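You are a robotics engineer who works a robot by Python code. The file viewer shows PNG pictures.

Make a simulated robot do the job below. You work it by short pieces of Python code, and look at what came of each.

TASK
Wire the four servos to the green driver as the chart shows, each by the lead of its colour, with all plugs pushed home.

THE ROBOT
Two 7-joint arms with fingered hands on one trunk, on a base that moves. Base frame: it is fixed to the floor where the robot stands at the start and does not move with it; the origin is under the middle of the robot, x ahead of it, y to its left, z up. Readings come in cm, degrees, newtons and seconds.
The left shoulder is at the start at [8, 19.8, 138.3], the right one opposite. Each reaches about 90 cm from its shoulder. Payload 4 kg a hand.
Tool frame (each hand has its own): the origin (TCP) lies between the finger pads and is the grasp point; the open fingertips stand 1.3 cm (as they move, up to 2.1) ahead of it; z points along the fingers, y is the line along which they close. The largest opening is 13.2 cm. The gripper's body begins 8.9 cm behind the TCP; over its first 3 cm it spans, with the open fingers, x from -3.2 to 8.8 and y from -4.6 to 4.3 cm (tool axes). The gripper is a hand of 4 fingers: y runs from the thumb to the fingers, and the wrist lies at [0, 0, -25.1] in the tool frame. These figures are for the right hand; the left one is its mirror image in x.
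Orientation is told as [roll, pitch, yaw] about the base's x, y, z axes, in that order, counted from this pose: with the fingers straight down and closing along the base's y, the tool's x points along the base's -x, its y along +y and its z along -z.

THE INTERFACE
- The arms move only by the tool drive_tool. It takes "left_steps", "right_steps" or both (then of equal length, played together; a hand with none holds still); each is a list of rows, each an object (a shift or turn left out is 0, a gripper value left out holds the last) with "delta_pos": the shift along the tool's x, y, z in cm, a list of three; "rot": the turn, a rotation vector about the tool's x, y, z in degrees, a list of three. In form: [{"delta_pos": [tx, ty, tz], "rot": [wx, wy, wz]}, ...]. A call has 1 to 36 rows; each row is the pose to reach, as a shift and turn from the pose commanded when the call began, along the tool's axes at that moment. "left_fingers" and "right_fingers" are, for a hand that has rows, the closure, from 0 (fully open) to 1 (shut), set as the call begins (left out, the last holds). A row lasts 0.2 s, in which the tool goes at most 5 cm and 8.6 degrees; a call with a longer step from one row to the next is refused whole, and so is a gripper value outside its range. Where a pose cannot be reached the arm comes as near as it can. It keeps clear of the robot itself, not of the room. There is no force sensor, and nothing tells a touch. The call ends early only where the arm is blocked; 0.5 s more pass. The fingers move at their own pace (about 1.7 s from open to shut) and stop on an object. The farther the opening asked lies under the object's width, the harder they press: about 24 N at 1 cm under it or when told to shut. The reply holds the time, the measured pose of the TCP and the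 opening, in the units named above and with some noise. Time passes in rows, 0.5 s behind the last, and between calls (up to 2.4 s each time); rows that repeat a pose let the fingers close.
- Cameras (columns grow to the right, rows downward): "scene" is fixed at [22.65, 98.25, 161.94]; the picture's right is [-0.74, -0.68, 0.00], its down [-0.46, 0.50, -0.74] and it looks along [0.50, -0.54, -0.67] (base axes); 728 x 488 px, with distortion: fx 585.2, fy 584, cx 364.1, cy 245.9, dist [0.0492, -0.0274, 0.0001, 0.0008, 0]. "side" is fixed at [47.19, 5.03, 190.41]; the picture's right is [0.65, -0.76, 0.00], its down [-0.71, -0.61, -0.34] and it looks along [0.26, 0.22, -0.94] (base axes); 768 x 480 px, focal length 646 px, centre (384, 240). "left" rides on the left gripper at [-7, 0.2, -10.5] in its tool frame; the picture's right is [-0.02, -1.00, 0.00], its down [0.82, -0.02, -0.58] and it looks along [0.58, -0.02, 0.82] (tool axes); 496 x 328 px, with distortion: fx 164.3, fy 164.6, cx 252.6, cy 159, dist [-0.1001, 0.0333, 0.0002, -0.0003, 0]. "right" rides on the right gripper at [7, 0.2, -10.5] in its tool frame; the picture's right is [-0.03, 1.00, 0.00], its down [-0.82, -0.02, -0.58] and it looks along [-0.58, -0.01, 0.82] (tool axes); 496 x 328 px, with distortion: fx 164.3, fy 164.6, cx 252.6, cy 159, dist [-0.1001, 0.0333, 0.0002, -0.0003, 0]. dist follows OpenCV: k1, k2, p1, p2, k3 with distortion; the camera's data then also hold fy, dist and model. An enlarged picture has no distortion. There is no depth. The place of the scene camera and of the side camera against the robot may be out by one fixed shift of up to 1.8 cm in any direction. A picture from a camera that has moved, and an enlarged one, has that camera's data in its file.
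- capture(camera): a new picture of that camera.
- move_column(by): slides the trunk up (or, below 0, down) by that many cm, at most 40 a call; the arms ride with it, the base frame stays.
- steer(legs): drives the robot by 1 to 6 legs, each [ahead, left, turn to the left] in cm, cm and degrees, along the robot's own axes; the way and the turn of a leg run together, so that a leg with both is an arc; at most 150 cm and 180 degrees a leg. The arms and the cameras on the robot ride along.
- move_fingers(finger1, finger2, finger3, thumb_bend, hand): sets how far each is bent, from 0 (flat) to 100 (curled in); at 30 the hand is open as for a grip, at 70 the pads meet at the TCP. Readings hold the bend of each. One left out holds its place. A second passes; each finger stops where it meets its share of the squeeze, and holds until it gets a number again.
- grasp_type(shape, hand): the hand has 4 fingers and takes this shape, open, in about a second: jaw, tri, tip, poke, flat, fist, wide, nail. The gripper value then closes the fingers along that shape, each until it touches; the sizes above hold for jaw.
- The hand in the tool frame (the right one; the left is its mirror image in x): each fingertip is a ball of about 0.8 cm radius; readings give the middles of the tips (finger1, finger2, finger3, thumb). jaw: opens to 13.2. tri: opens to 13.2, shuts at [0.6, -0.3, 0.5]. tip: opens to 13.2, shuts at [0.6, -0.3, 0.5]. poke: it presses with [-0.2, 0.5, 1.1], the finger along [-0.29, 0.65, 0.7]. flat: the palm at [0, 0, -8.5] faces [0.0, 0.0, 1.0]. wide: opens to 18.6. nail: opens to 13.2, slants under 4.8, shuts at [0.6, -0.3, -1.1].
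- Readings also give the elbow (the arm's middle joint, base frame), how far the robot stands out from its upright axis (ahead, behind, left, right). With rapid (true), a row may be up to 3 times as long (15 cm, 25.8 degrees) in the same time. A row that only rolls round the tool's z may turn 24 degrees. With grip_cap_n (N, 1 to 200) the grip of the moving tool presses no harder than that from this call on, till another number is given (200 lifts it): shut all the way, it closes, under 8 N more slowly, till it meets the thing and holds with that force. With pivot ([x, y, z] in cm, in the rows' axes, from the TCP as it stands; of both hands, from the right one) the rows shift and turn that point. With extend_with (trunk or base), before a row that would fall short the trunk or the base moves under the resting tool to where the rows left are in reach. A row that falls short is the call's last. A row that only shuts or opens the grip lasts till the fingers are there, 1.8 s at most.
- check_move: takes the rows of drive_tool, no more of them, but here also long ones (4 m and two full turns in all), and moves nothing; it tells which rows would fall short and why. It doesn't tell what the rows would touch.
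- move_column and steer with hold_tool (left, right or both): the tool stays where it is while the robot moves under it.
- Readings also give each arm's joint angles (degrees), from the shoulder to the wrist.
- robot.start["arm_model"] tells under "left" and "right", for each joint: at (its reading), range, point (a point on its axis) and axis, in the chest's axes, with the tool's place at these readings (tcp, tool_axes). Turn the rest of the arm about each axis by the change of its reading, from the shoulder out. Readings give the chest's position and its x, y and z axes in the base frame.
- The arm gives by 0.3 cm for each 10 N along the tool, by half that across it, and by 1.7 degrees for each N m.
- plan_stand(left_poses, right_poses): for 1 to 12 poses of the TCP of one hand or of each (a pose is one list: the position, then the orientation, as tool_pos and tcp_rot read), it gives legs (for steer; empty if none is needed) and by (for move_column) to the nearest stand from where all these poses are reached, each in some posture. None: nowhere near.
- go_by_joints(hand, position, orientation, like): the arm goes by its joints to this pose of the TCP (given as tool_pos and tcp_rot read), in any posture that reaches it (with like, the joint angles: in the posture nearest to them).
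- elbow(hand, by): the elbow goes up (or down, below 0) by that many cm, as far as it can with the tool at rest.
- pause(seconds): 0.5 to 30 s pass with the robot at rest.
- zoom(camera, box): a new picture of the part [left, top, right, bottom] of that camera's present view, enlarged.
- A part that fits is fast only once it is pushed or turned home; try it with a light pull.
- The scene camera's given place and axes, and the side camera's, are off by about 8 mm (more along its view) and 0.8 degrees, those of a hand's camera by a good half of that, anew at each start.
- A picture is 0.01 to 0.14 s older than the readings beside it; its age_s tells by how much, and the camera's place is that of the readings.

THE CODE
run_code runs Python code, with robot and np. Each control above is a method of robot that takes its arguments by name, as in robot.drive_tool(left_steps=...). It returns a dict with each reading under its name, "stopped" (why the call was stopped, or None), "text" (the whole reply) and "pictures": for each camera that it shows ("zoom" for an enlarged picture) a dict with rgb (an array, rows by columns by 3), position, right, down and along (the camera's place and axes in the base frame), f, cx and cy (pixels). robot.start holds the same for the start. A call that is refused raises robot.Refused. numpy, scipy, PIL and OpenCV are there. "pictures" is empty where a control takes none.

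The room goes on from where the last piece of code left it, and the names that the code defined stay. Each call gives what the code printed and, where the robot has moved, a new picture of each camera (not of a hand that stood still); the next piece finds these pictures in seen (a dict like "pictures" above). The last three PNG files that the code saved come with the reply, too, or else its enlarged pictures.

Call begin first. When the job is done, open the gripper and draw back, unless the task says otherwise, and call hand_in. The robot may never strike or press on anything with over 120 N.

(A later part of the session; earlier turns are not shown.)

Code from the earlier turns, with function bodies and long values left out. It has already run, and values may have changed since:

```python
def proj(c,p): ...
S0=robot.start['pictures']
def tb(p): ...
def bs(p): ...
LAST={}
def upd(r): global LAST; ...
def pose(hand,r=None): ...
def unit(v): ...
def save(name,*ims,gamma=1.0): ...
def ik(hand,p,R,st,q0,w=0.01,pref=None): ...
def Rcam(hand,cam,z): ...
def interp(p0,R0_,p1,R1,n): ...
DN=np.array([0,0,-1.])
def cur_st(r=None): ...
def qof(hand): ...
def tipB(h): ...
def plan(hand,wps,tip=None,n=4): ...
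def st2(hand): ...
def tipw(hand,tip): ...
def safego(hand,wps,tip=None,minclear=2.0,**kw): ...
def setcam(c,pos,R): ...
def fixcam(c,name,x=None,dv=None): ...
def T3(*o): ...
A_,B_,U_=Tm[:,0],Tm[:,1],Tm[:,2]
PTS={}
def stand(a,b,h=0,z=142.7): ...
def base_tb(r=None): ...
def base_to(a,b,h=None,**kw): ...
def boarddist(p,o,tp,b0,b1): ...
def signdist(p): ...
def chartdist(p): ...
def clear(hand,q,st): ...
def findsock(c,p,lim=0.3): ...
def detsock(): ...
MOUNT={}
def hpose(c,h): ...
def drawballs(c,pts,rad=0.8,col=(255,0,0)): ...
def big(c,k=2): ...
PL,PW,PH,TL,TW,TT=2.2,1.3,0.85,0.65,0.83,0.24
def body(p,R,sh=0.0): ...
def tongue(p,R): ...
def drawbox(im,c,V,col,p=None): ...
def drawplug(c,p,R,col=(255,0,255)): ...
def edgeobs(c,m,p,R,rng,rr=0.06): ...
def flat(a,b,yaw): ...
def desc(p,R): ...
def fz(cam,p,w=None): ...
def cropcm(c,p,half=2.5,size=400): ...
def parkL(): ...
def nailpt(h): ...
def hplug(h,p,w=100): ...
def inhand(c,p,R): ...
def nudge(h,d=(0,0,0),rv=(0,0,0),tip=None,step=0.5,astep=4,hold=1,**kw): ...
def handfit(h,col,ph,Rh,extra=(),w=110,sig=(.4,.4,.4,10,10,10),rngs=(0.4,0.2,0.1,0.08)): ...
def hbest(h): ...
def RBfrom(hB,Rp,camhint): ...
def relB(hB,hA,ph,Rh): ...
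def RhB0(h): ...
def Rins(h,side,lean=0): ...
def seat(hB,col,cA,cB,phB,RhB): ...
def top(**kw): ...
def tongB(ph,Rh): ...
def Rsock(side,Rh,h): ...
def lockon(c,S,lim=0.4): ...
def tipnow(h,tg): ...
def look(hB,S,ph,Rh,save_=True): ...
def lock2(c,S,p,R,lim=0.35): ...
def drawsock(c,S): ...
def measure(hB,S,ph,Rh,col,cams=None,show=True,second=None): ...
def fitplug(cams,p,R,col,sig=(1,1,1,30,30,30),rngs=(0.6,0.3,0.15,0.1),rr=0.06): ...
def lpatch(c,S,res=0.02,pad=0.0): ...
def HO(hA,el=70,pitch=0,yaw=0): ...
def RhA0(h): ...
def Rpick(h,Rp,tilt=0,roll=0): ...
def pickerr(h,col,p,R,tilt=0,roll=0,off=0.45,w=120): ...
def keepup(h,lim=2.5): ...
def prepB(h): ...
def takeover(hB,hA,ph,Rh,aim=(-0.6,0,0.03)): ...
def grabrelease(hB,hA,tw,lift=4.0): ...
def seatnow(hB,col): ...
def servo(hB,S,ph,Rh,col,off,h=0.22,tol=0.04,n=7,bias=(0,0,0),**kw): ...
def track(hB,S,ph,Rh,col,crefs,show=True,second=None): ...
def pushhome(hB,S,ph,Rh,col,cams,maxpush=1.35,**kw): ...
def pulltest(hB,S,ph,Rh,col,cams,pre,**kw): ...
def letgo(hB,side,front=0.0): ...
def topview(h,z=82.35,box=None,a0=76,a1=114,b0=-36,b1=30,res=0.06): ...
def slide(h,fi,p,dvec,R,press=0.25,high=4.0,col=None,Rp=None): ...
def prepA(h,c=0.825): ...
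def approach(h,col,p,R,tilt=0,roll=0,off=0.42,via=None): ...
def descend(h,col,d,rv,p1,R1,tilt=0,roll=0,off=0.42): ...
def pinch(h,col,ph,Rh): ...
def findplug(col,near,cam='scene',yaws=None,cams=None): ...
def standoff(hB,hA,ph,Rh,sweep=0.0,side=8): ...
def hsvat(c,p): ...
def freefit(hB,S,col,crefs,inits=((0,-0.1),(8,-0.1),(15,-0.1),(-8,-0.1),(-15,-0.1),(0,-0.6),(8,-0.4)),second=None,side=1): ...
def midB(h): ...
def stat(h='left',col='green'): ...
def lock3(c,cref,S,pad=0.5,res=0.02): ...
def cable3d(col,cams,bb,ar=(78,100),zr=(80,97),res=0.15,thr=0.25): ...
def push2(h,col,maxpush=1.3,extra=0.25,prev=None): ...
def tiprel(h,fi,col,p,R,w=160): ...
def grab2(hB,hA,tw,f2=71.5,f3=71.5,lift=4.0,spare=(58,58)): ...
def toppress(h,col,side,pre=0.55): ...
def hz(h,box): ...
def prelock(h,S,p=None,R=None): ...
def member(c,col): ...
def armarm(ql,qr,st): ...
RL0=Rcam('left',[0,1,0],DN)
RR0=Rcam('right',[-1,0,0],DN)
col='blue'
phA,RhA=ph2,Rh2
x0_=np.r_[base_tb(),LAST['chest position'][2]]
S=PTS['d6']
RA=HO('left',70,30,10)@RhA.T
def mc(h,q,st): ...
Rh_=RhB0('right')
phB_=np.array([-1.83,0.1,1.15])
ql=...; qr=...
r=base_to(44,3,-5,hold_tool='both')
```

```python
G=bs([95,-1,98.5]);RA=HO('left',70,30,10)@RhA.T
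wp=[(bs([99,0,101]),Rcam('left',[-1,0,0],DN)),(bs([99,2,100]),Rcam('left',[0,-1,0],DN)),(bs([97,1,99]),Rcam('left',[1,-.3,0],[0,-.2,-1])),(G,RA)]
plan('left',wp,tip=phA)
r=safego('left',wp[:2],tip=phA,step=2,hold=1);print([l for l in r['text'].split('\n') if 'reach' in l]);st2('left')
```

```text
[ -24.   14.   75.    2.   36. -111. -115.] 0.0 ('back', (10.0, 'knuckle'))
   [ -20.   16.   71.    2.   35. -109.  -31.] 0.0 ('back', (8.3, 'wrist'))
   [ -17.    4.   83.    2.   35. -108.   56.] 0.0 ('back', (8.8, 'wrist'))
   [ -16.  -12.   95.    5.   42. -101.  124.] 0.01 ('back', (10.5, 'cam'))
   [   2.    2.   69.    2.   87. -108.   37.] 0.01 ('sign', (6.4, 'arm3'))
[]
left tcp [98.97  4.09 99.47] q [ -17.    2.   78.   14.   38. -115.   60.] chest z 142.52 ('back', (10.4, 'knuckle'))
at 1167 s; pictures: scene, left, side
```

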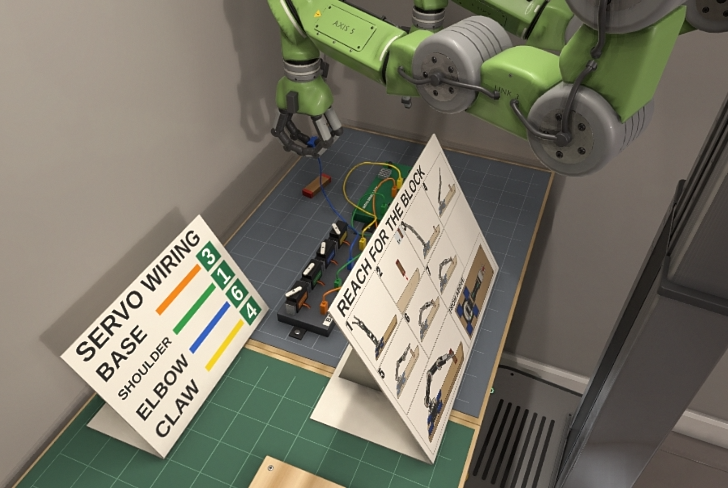

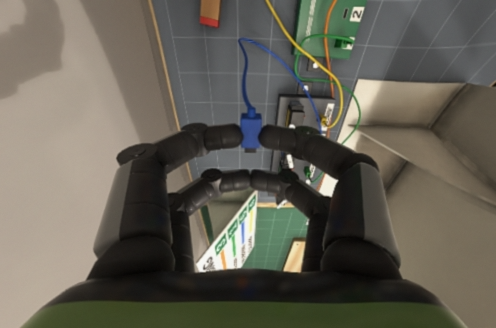

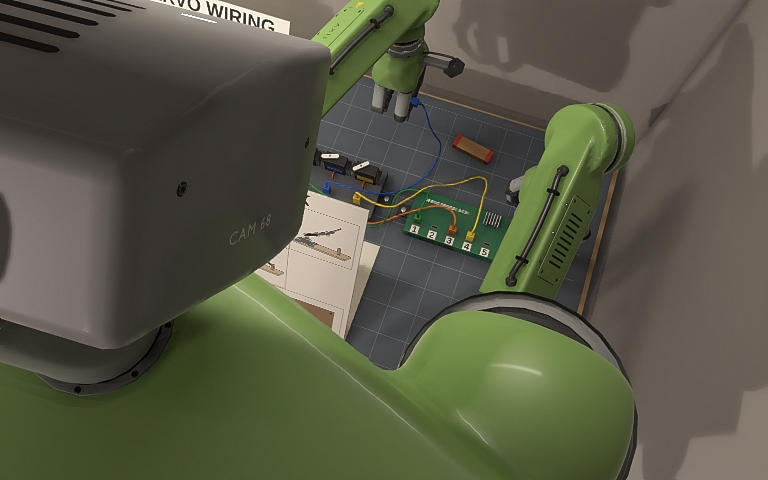

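```python
r=safego('left',wp[2:],tip=phA,step=2,hold=1);print([l for l in r['text'].split('\n') if 'reach' in l]);st2('left')
top(hold_tool='both');keepup('left',3)
upd(robot.move_fingers(thumb_bend=35,hand='right'));print(LAST['right_fingertips'])
c,p1,R1,phA,RhA=handfit('left',col,phA,RhA,sig=(.2,.2,.08,5,6,4),rngs=(0.3,0.15,0.08))
a=fz('scene',p1,120);b=fz('side',p1,150)
save('a',drawplug(big(c,1.5),p1,R1),gamma=0.8);save('b',a,b,gamma=0.7);st2('left');st2('right')
```

```text
[]
left tcp [94.31  0.07 96.68] q [   2.   -2.   65.   19.   91. -116.   47.] chest z 141.1 ('sign', (3.4, 'arm3'))
chest 141.1
[[1.88, -2.0, -2.88], [-1.84, 3.01, 0.52], [-1.83, -2.95, 0.47], [1.85, -6.15, 0.37]]
left in hand [-2.17  0.   -0.54] t [0.99 0.02 0.13] n [ 0.13 -0.03 -0.99] [(33, 0.01)] | world pos [94.92 -0.98 98.7 ] t [-0.24  0.52 -0.82] n [0.14 0.85 0.5 ]
left tcp [94.34  0.07 96.66] q [   2.   -2.   65.   19.   91. -116.   47.] chest z 141.1 ('sign', (3.4, 'arm3'))
right tcp [ 85.89 -21.87 100.11] q [   3.  -38.   89.   56.   50. -135.  -48.] chest z 141.1 ('right', (9.1, 'knuckle'))
at 1173 s; pictures: scene, right, left, side, a.png, b.png
```

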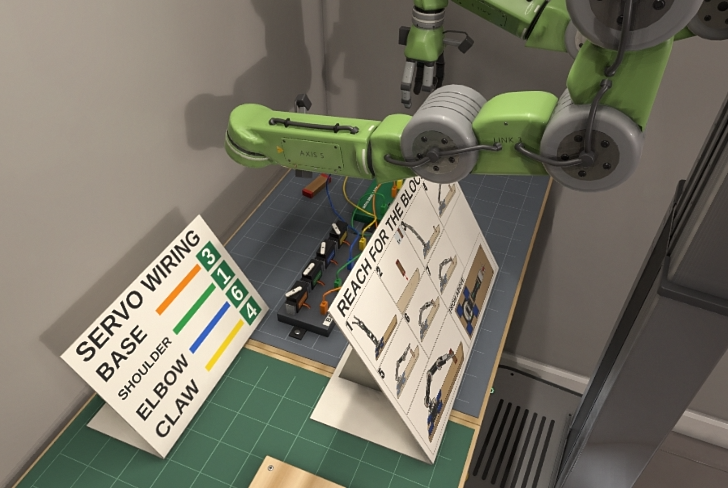

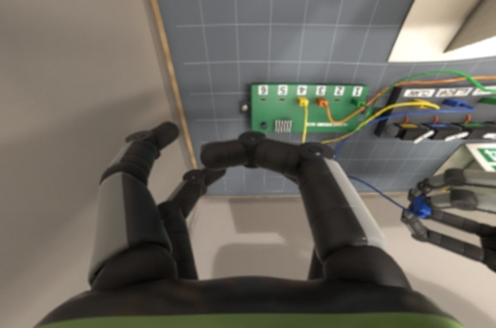

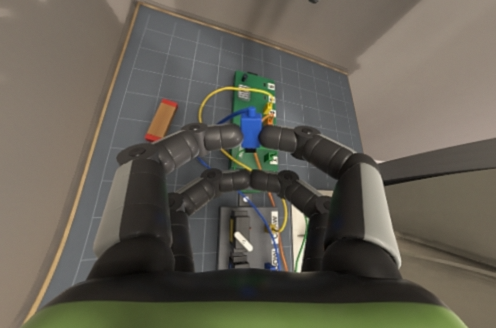

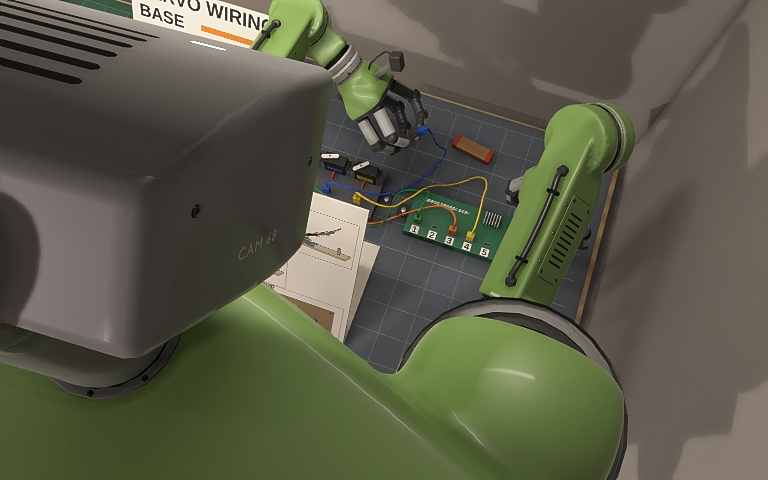

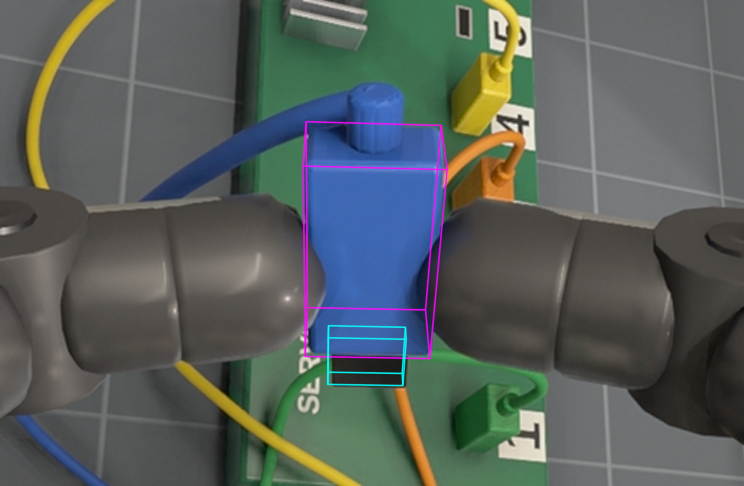

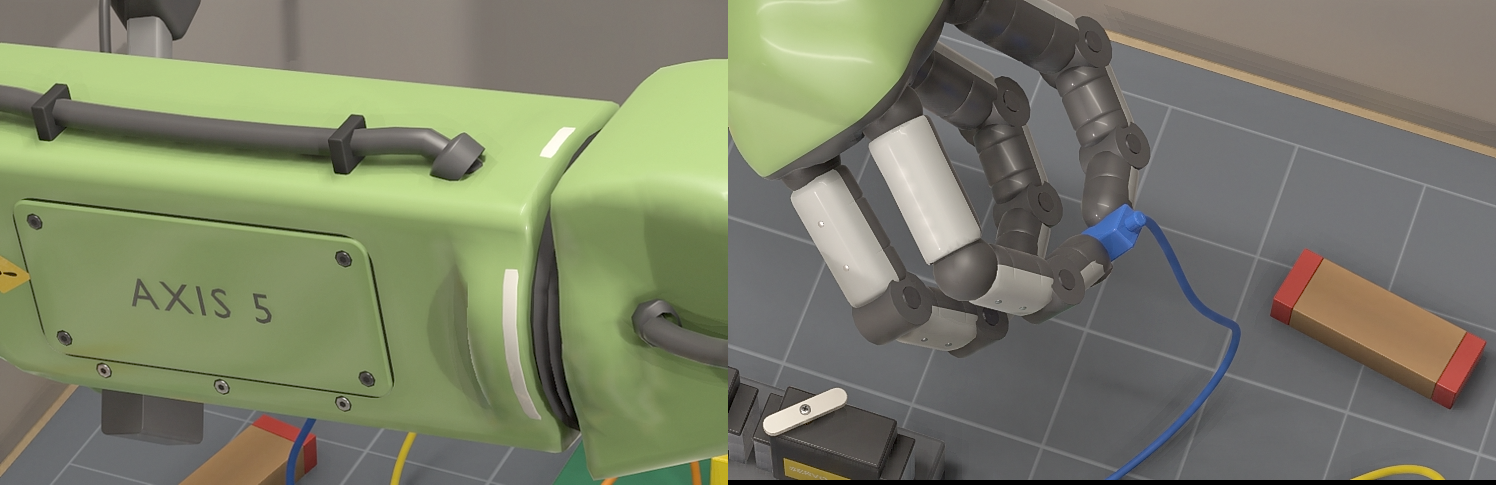

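```python
tw=standoff('right','left',phA,RhA,sweep=3)
e,Gw,Rp,Rb=relB('right','left',phA,RhA)
a=hplug('right',Gw-tw*1,110);b=hplug('left',Gw-tw*1.5,130);s_=fz('side',Gw,128)
save('a',big(a,1.4),big(b,1.4),gamma=0.75);save('b',s_,gamma=0.75)
```

```text
right tcp [ 93.95  -2.6  101.88] q [  -7.    4.   76.   11.   81. -132.  -30.] chest z 140.91 ('back', (9.4, 'wrist'))
left tcp [94.32  0.12 96.68] q [   2.   -3.   66.   19.   91. -116.   48.] chest z 140.91 ('sign', (3.4, 'arm3'))
B tip in plug axes (t,w,n) [-2.57  0.07  0.01] B z [1. 0. 0.] B y [-0. -0.  1.]
at 1180 s; pictures: scene, right, side, a.png, b.png
```

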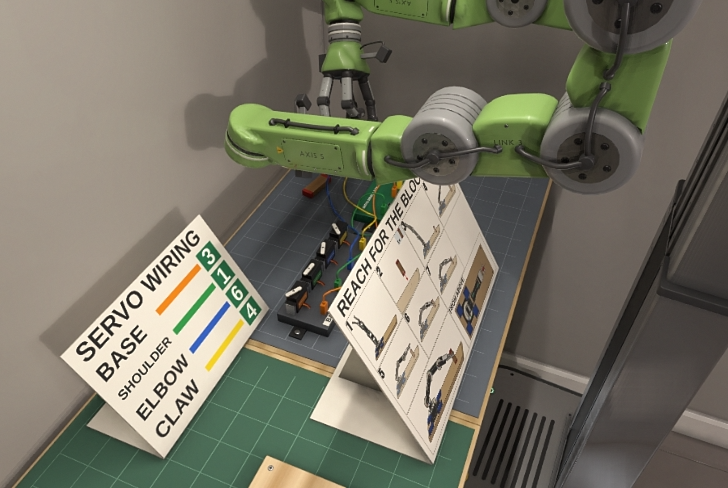

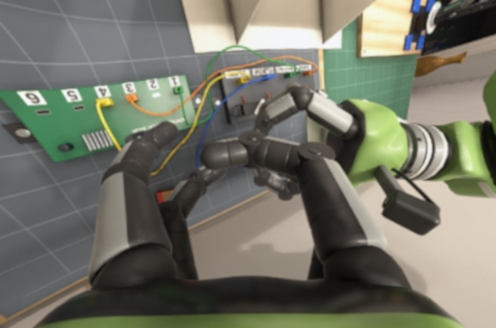

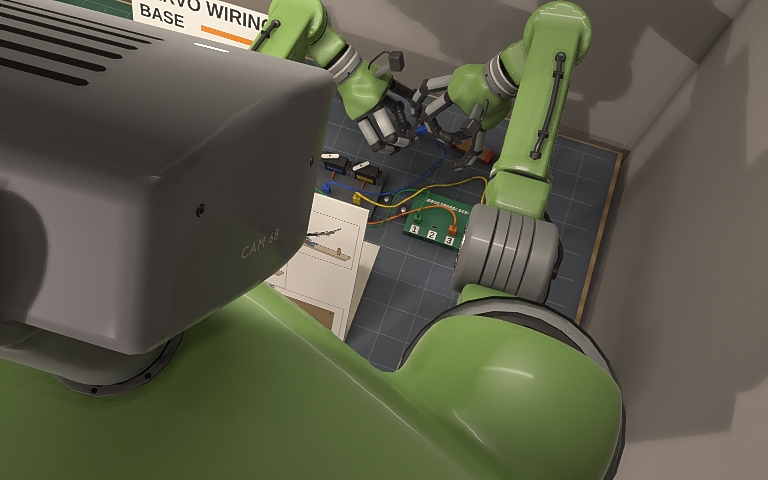

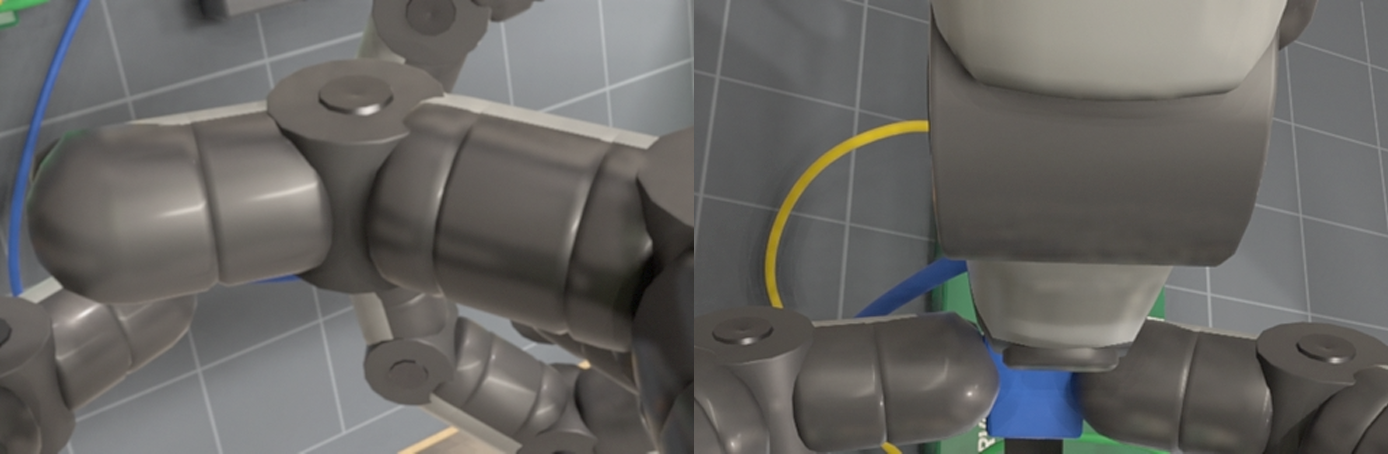

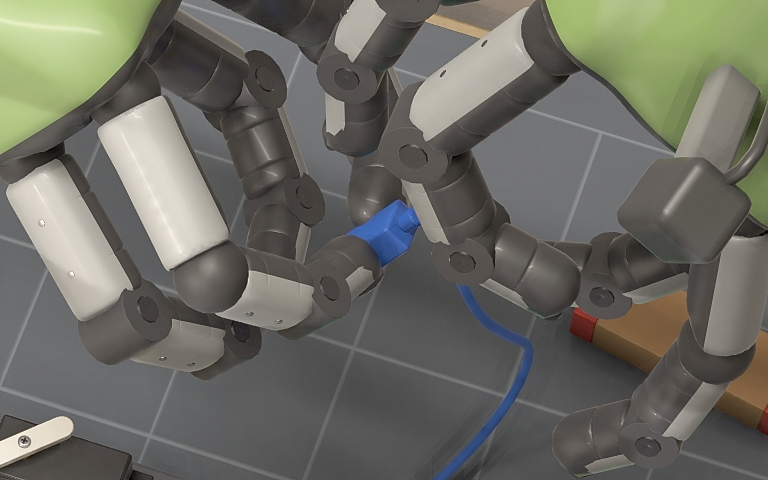

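```python
Gw,Rp=takeover('right','left',phA,RhA,aim=(-0.45,0,0.14))
a=hplug('right',Gw-tw*0.5,110);b=hplug('left',Gw-tw*1.0,130);s_=fz('side',Gw,128)
save('a',big(a,1.4),big(b,1.4),gamma=0.7);save('b',s_,gamma=0.75)
```

```text
B tip in plug axes (t,w,n) [-2.57  0.07  0.01] B z [1. 0. 0.] B y [-0. -0.  1.]
B tip in plug axes (t,w,n) [-0.36 -0.19  0.22] B z [1. 0. 0.] B y [-0. -0.  1.]
B tip in plug axes (t,w,n) [-0.38 -0.07  0.14] B z [1. 0. 0.] B y [-0. -0.  1.]
[[1.88, -2.0, -2.88], [-1.81, 1.79, 0.56], [-1.82, -1.87, 0.52], [1.87, -6.41, 0.45]]
at 1184 s; pictures: scene, right, side, a.png, b.png
```

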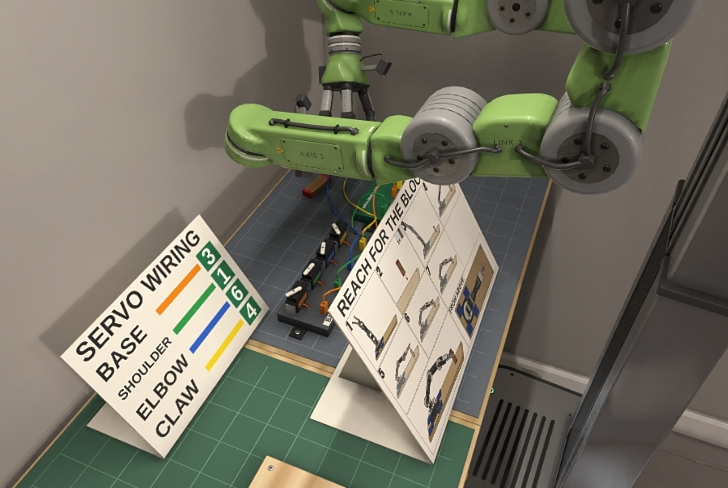

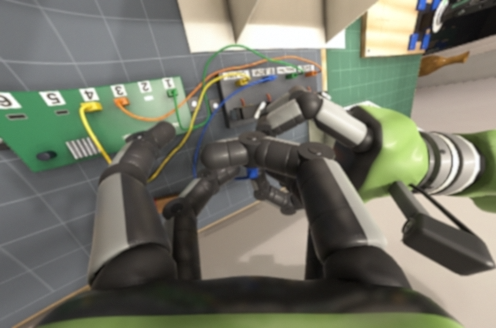

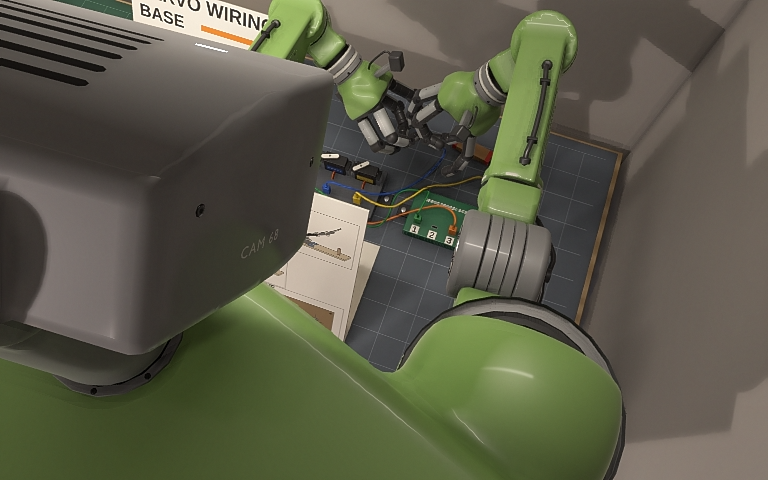

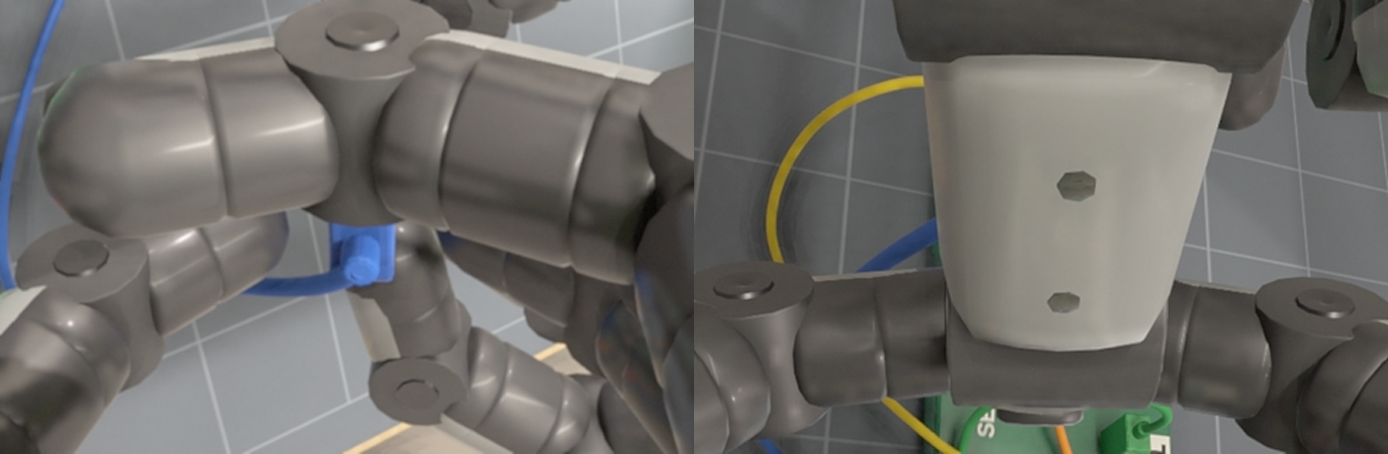

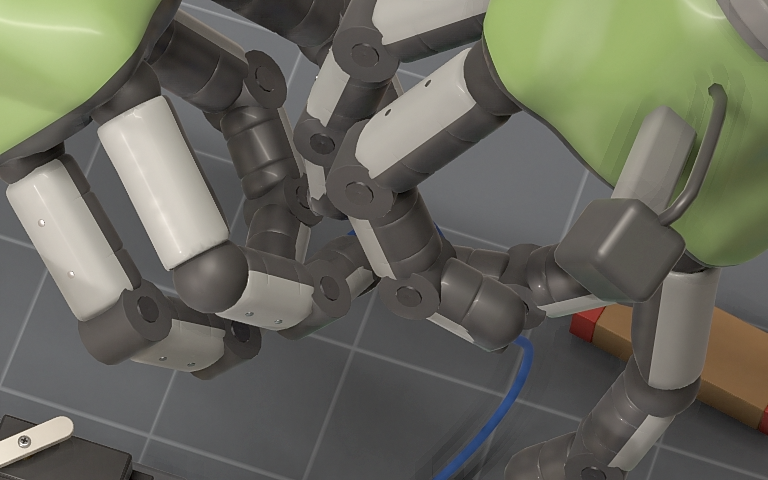

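```python
grab2('right','left',tw,71.5,70.5,spare=(58,62))
phB,RhB=seatnow('right',col);st2('left');st2('right');print(phB,RhB)
```

```text
[[1.88, -2.0, -2.88], [-1.67, 0.88, 0.43], [-1.81, -1.08, 0.65], [1.87, -6.59, 0.47]] [[-1.81, 1.13, -1.01], [1.81, 0.54, -1.1], [1.9, -0.56, -1.08], [-1.8, -1.27, -1.0]]
[[-1.74, 2.58, -1.16], [1.8, 2.57, -1.06], [1.74, -2.66, -1.15], [-1.83, -2.72, -1.07]]
[[1.71, 2.92, 0.51], [-1.8, 0.9, 0.55], [-1.86, -1.11, 0.71], [1.87, -2.06, 0.49]] [57.0, 69.0, 68.0, 62.0]
from A [-1.7  -0.02  1.17] [ 0.04 -0.   -0.59] [(15, 0.022)] | from B [-1.73  0.04  1.18] [ 1.58 -3.77 -0.59] [(30, 0.008)]
left tcp [94.41 -0.02 96.71] q [   2.   -3.   66.   19.   91. -116.   48.] chest z 140.9 ('sign', (3.3, 'arm3'))
right tcp [ 94.58  -3.55 103.29] q [  -6.    6.   78.    9.   83. -134.  -29.] chest z 140.9 ('back', (8.8, 'wrist'))
[-1.73  0.04  1.18] [[-0.01  1.   -0.03]
 [ 0.07  0.03  1.  ]
 [ 1.    0.01 -0.07]]
at 1192 s; pictures: scene, right, left, side, a.png
```

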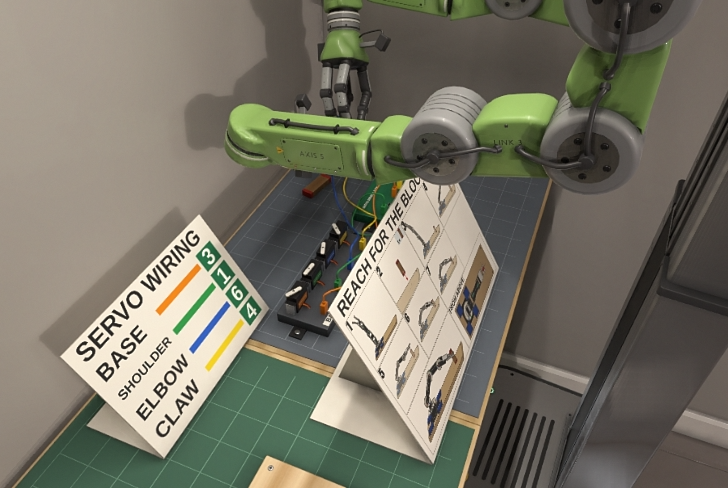

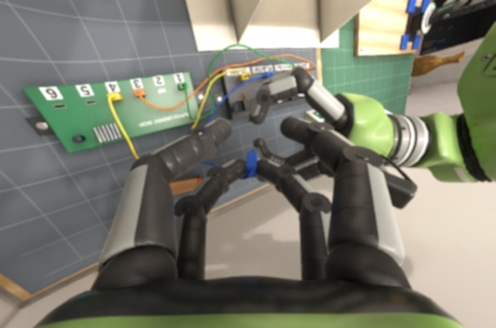

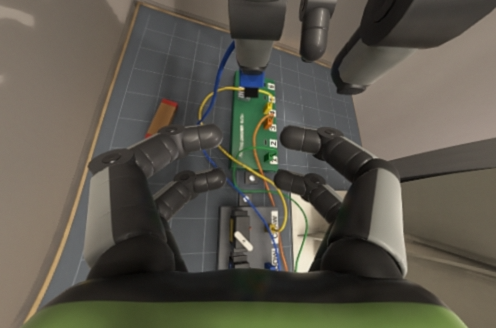

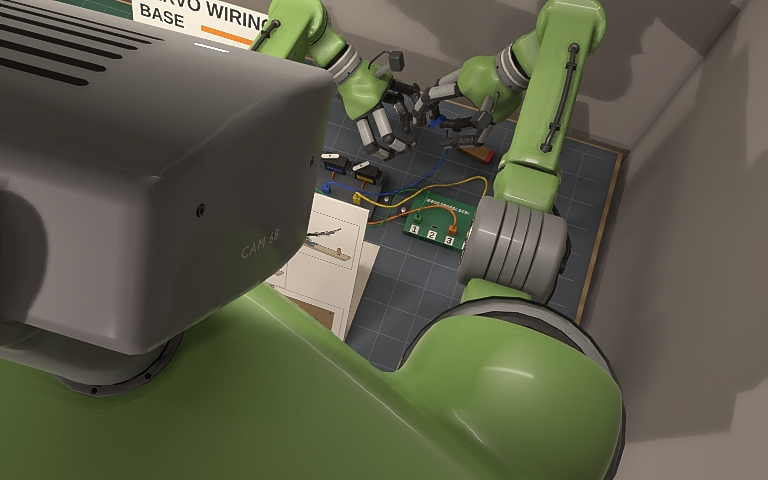

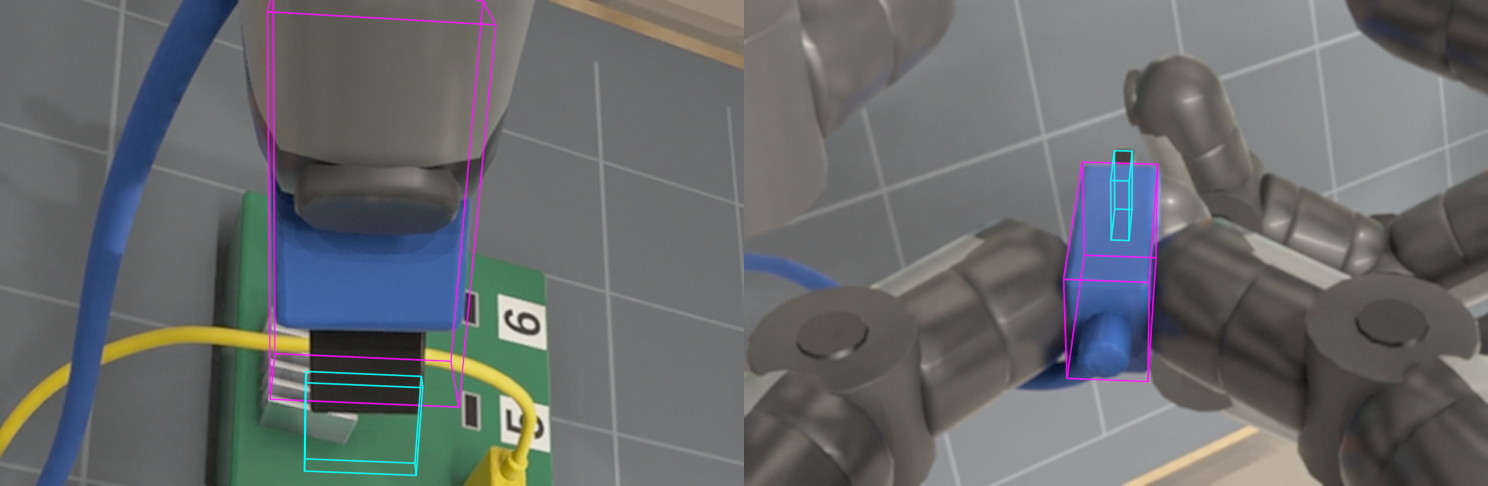

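```python
pw=tipw('right',phB)
cA=hplug('left',pw,90);cB=hplug('right',pw,90)
hp,HR=cB['hp']
for z0 in [0.7,0.9,1.18]:
    ph_=phB.copy();dz=z0-ph_[2];los=unit(ph_-MOUNT['right'][0]);ph_=ph_+los/los[2]*dz
    pB_,RB_,fB=fitplug([cB],hp+HR@ph_,HR@RhB,col,sig=(.4,.4,.4,4,4,4),rngs=(0.15,0.08,0.05))
    pA_,RA_,fA=fitplug([cA],pB_,RB_,col,sig=(.4,.4,.4,2,2,2),rngs=(0.45,0.3,0.15,0.08))
    pJ,RJ,fJ=fitplug([cA,cB],pA_,RB_,col,sig=(.4,.4,.4,4,4,4),rngs=(0.3,0.15,0.08))
    print(z0,'B',inhand(cB,pB_,RB_)[0],fB,'A',inhand(cB,pA_,RA_)[0],fA,'J',inhand(cB,pJ,RJ)[0],inhand(cB,pJ,RJ)[1][:,0],fJ)
save('a',drawplug(big(cA,1.5),pA_,RA_),drawplug(big(cB,1.5),pB_,RB_),gamma=0.7)
print(PL,PH,TL)
```

```text
0.7 B [-1.5   0.04  0.82] [(29, 0.009)] A [-1.68 -0.31  0.81] [(18, 0.008)] J [-1.69  0.01  0.7 ] [0.01 0.08 1.  ] [(17, 0.019), (23, 0.007)]
0.9 B [-1.61  0.04  0.99] [(29, 0.008)] A [-1.68 -0.33  0.81] [(18, 0.006)] J [-1.68  0.01  0.7 ] [0.01 0.07 1.  ] [(18, 0.016), (23, 0.006)]
1.18 B [-1.76  0.04  1.23] [(30, 0.008)] A [-1.69 -0.29  1.25] [(14, 0.009)] J [-1.68  0.04  1.12] [-0.03  0.07  1.  ] [(15, 0.032), (29, 0.008)]
2.2 0.85 0.65
at 1192 s; pictures: a.png
```

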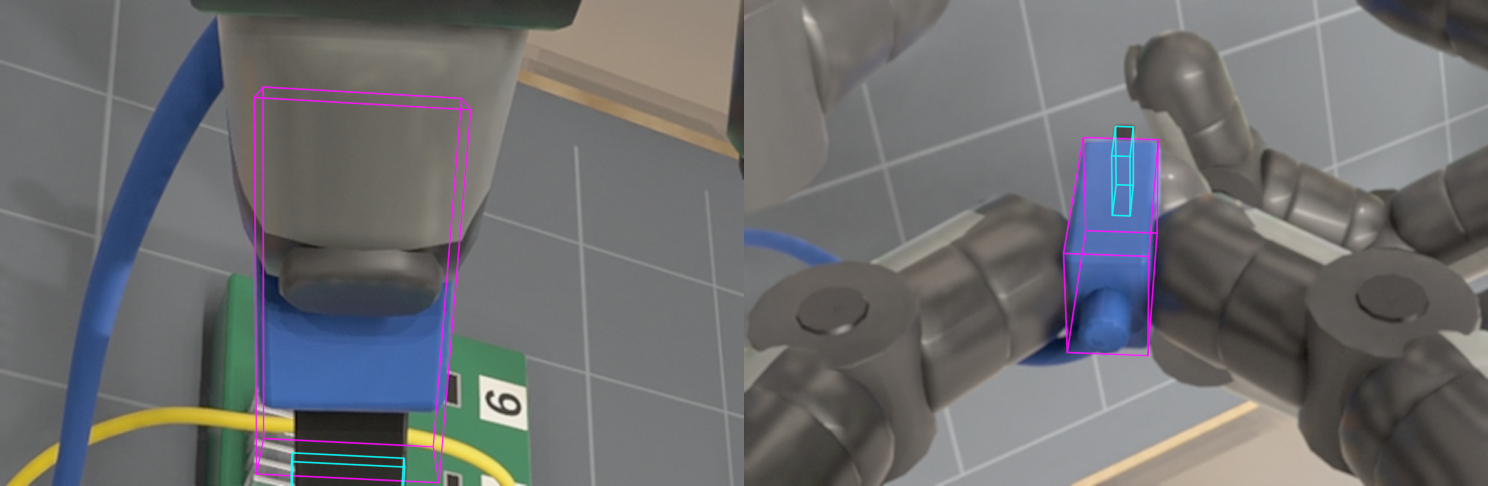

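```python
phB=np.array([-1.74,0.04,1.18])
pL_,RL_=pose('left');safego('left',[(pL_-6*RL_[:,2],RL_)],step=1.5,hold=1,minclear=1.5);keepup('left',3);st2('left')
S=PTS['d6'];RI=Rsock(-1,RhB,'right');tg=tongB(phB,RhB)
wp=[(bs([93,-10,97]),Rcam('right',[-1,-.6,0],DN)),(bs([88.5,-18,94]),RI),(S+[0,0,5.5],RI)]
plan('right',wp,tip=tg)
r=safego('right',wp[:2],tip=tg,step=1.5,hold=1);print([l for l in r['text'].split('\n') if 'reach' in l]);st2('right')
b=fz('side',bs([92,-8,86]),260);save('b',b,gamma=0.75)
```

```text
left tcp [ 95.64   4.51 100.05] q [   7.   -1.   70.   15.   96. -126.   52.] chest z 140.9 ('sign', (6.0, 'arm3'))
   [  -6.    8.   80.    2.   80. -130.  -33.] 0.0 ('back', (8.6, 'wrist'))
   [ -14.  -23.   95.   28.   43. -123.  -69.] 0.01 ('back', (10.0, 'wrist'))
   [  -2.  -40.   95.   42.   38. -115. -146.] 0.0 ('right', (7.9, 'cam'))
   [   2.  -43.   95.   35.   31. -100. -157.] 0.0 ('right', (6.0, 'cam'))
[]
right tcp [ 88.31 -19.56  96.97] q [  -1.  -28.   67.   70.   49. -134. -135.] chest z 140.91 ('right', (7.7, 'cam'))
at 1198 s; pictures: scene, right, left, side, b.png
```

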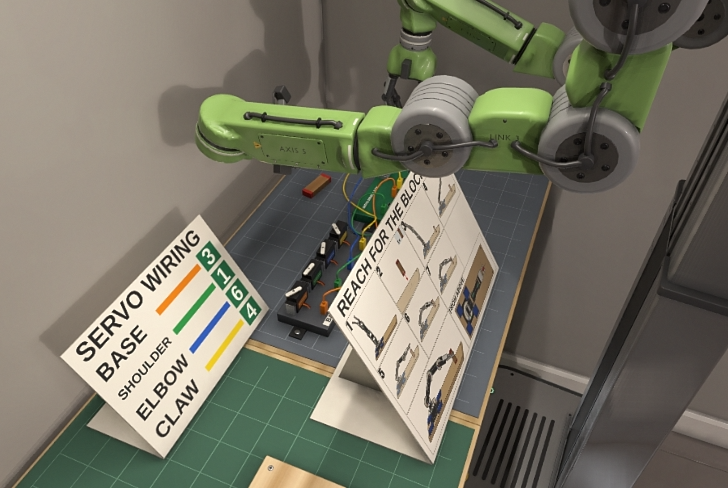

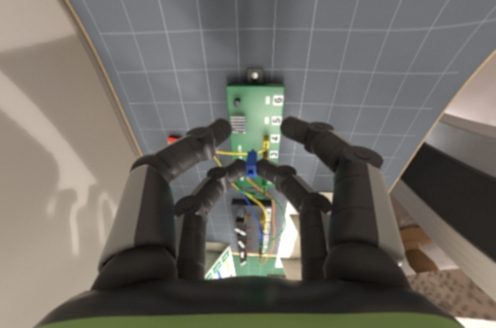

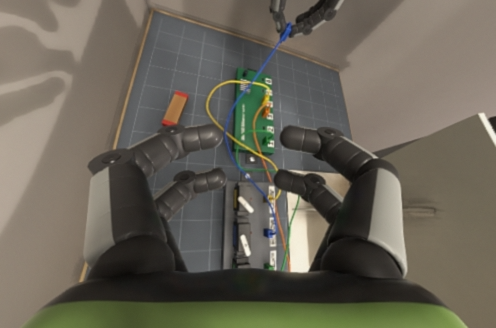

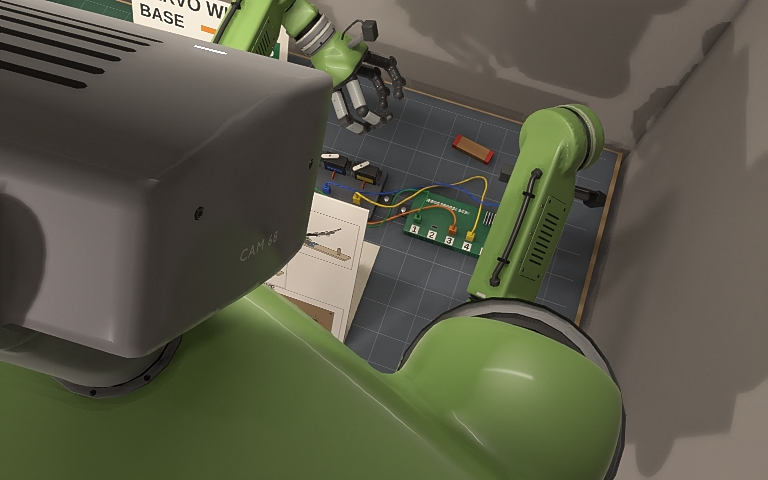

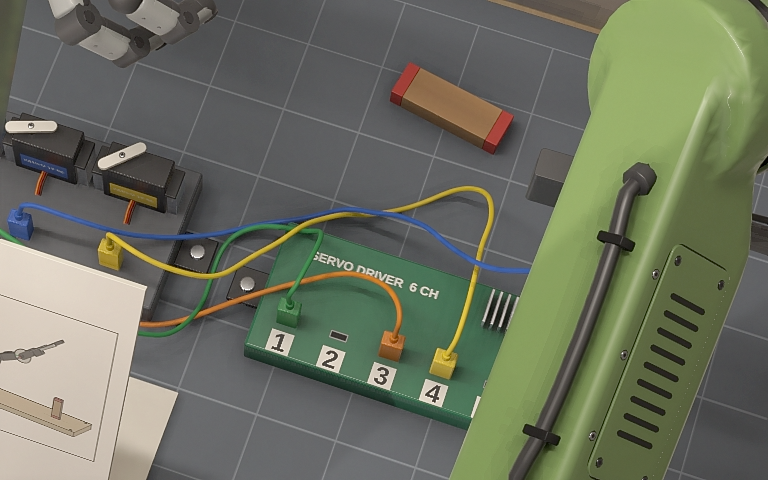

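```python
r=safego('right',wp[2:],tip=tg,step=1.0,hold=1);print([l for l in r['text'].split('\n') if 'reach' in l]);st2('right')
Ro=Rcam('left',[.25,0,1],[-.2,-1,-.75])
wo=[(bs([92.5,-4,95]),Ro)]
plan('left',wo)
r=safego('left',wo,step=1.5,hold=1);keepup('left',3);st2('left');print(armarm(qof('left'),qof('right'),cur_st()))
a=hplug('left',S+[0,0,3],130);b=hplug('right',S+[0,0,2.5],110)
save('a',drawsock(big(a,1.4),S),drawsock(big(b,1.4),S),gamma=0.7)
```

```text
[]
right tcp [ 86.94 -21.61  90.63] q [   2.  -27.   56.   73.   42. -121. -146.] chest z 140.83 ('right', (6.0, 'cam'))
   [   7.    2.   76.    2.   92. -121.   45.] 0.0 ('sign', (7.6, 'arm3'))
   [  -4.   -8.   79.    2.   85. -100.   32.] 0.0 ('sign', (4.3, 'arm3'))
Traceback (most recent call last):
  File "code225", line 5, in <module>
    r=safego('left',wo,step=1.5,hold=1);keepup('left',3);st2('left');print(armarm(qof('left'),qof('right'),cur_st()))
  File "code28", line 25, in safego
    raise RuntimeError('path not ok: err %.2f clear %s q %s'%(em,cm,q.round(0)))
RuntimeError: path not ok: err 0.00 clear ('sign', (1.5, 'arm3')) q [  -4.   -9.   66.   24.   87. -106.   42.]
at 1200 s; pictures: scene, right, side
```

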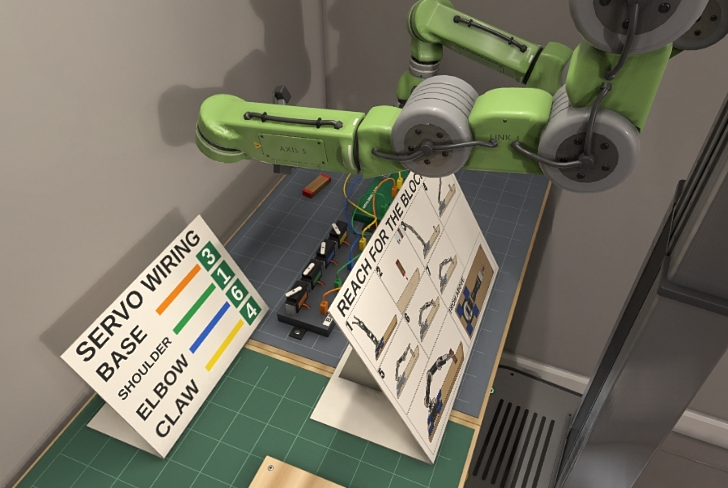

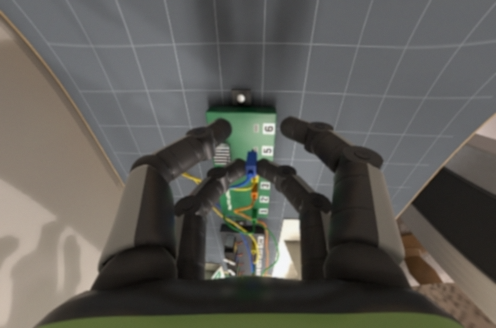

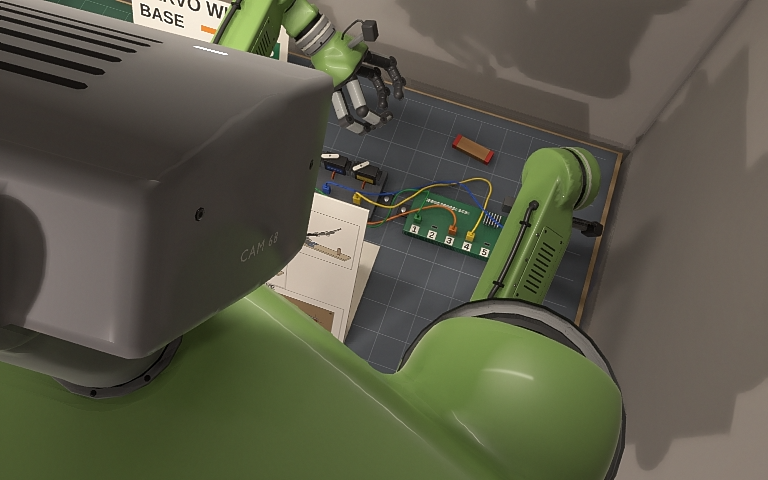

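```python
st=cur_st();qr,_=ik('right',S-RI@tg,RI,st,qof('right'))
res=[]
for ta in [90,92,94]:
  for tb_ in [-6,-9]:
    for tz in [95,96.5]:
      for zz in [(-.2,-1,-.75),(-.15,-1,-1),(-.1,-1,-1.3),(-.3,-1,-1)]:
        Ro=Rcam('left',[.15,0,1],zz);pt=bs([ta,tb_,tz])
        ql,el=ik('left',pt,Ro,st,qof('left'))
        cp=pt+Ro@MOUNT['left'][0];c0=fixcam(setcam(dict(S0['left']),cp,Ro@MOUNT['left'][1]),'left');u_,v_=proj(c0,S)
        sg=clear('left',ql,st)['sign'][0];aa=armarm(ql,qr,st)[0]
        if el<0.1 and sg>3 and aa>5: res.append((round(float(np.linalg.norm(cp-S)),1),(ta,tb_,tz),zz,tb(cp).round(1),round(u_),round(v_),sg,aa))
res.sort(key=lambda x:x[0])
for x_ in res[:14]: print(x_)
```

```text
(28.2, (90, -9, 95), (-0.1, -1, -1.3), array([ 92. ,  -8.1, 107.4]), 266, 94, 3.8, 7.4)
(28.7, (92, -9, 95), (-0.1, -1, -1.3), array([ 94. ,  -8.1, 107.4]), 278, 96, 3.8, 8.2)
(29.2, (94, -9, 95), (-0.1, -1, -1.3), array([ 96. ,  -8.1, 107.4]), 290, 98, 3.7, 8.6)
(29.6, (90, -6, 95), (-0.1, -1, -1.3), array([ 92. ,  -5.1, 107.4]), 268, 76, 3.6, 10.1)
(29.6, (90, -9, 96.5), (-0.1, -1, -1.3), array([ 92. ,  -8.1, 108.9]), 264, 97, 4.7, 7.2)
(29.7, (94, -9, 95), (-0.3, -1, -1), array([ 96.4,  -6.7, 107.2]), 273, 103, 3.5, 10.3)
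(30.0, (90, -9, 96.5), (-0.15, -1, -1), array([ 92. ,  -6.6, 108.7]), 258, 109, 3.4, 8.7)
(30.0, (90, -9, 96.5), (-0.3, -1, -1), array([ 92.4,  -6.7, 108.7]), 248, 108, 3.3, 8.8)
(30.0, (92, -6, 95), (-0.1, -1, -1.3), array([ 94. ,  -5.1, 107.4]), 280, 79, 3.8, 10.9)
(30.0, (92, -9, 96.5), (-0.1, -1, -1.3), array([ 94. ,  -8.1, 108.9]), 275, 99, 4.5, 8.1)
(30.4, (92, -9, 96.5), (-0.15, -1, -1), array([ 94. ,  -6.6, 108.7]), 269, 110, 3.4, 9.1)
(30.4, (92, -9, 96.5), (-0.3, -1, -1), array([ 94.4,  -6.7, 108.7]), 259, 108, 3.5, 9.8)
(30.5, (94, -9, 96.5), (-0.1, -1, -1.3), array([ 96. ,  -8.1, 108.9]), 286, 102, 4.5, 8.6)
(30.6, (94, -6, 95), (-0.1, -1, -1.3), array([ 96. ,  -5.1, 107.4]), 291, 81, 3.6, 11.5)
at 1200 s; pictures: none, as the robot has not moved
```

```python
Ro=Rcam('left',[.15,0,1],(-.1,-1,-1.3))
r=safego('left',[(bs([93,-2,99]),Ro),(bs([91.5,-7,96]),Ro)],step=1.5,hold=1);keepup('left',3);st2('left');st2('right');print(armarm(qof('left'),qof('right'),cur_st()))
a=hplug('left',S+[0,0,3],110);b=hplug('right',S+[0,0,2.5],110)
save('a',drawsock(big(a,1.4),S),drawsock(big(b,1.4),S),gamma=0.7)
```

```text
left tcp [91.31 -6.88 96.05] q [ -14.  -19.   77.   33.   67. -100.   56.] chest z 140.83 ('sign', (4.7, 'arm4'))
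right tcp [ 86.98 -21.61  90.66] q [   2.  -27.   56.   73.   42. -121. -146.] chest z 140.83 ('right', (5.9, 'cam'))
(10.8, 'knuckle', 'palm')
at 1202 s; pictures: scene, left, side, a.png
```

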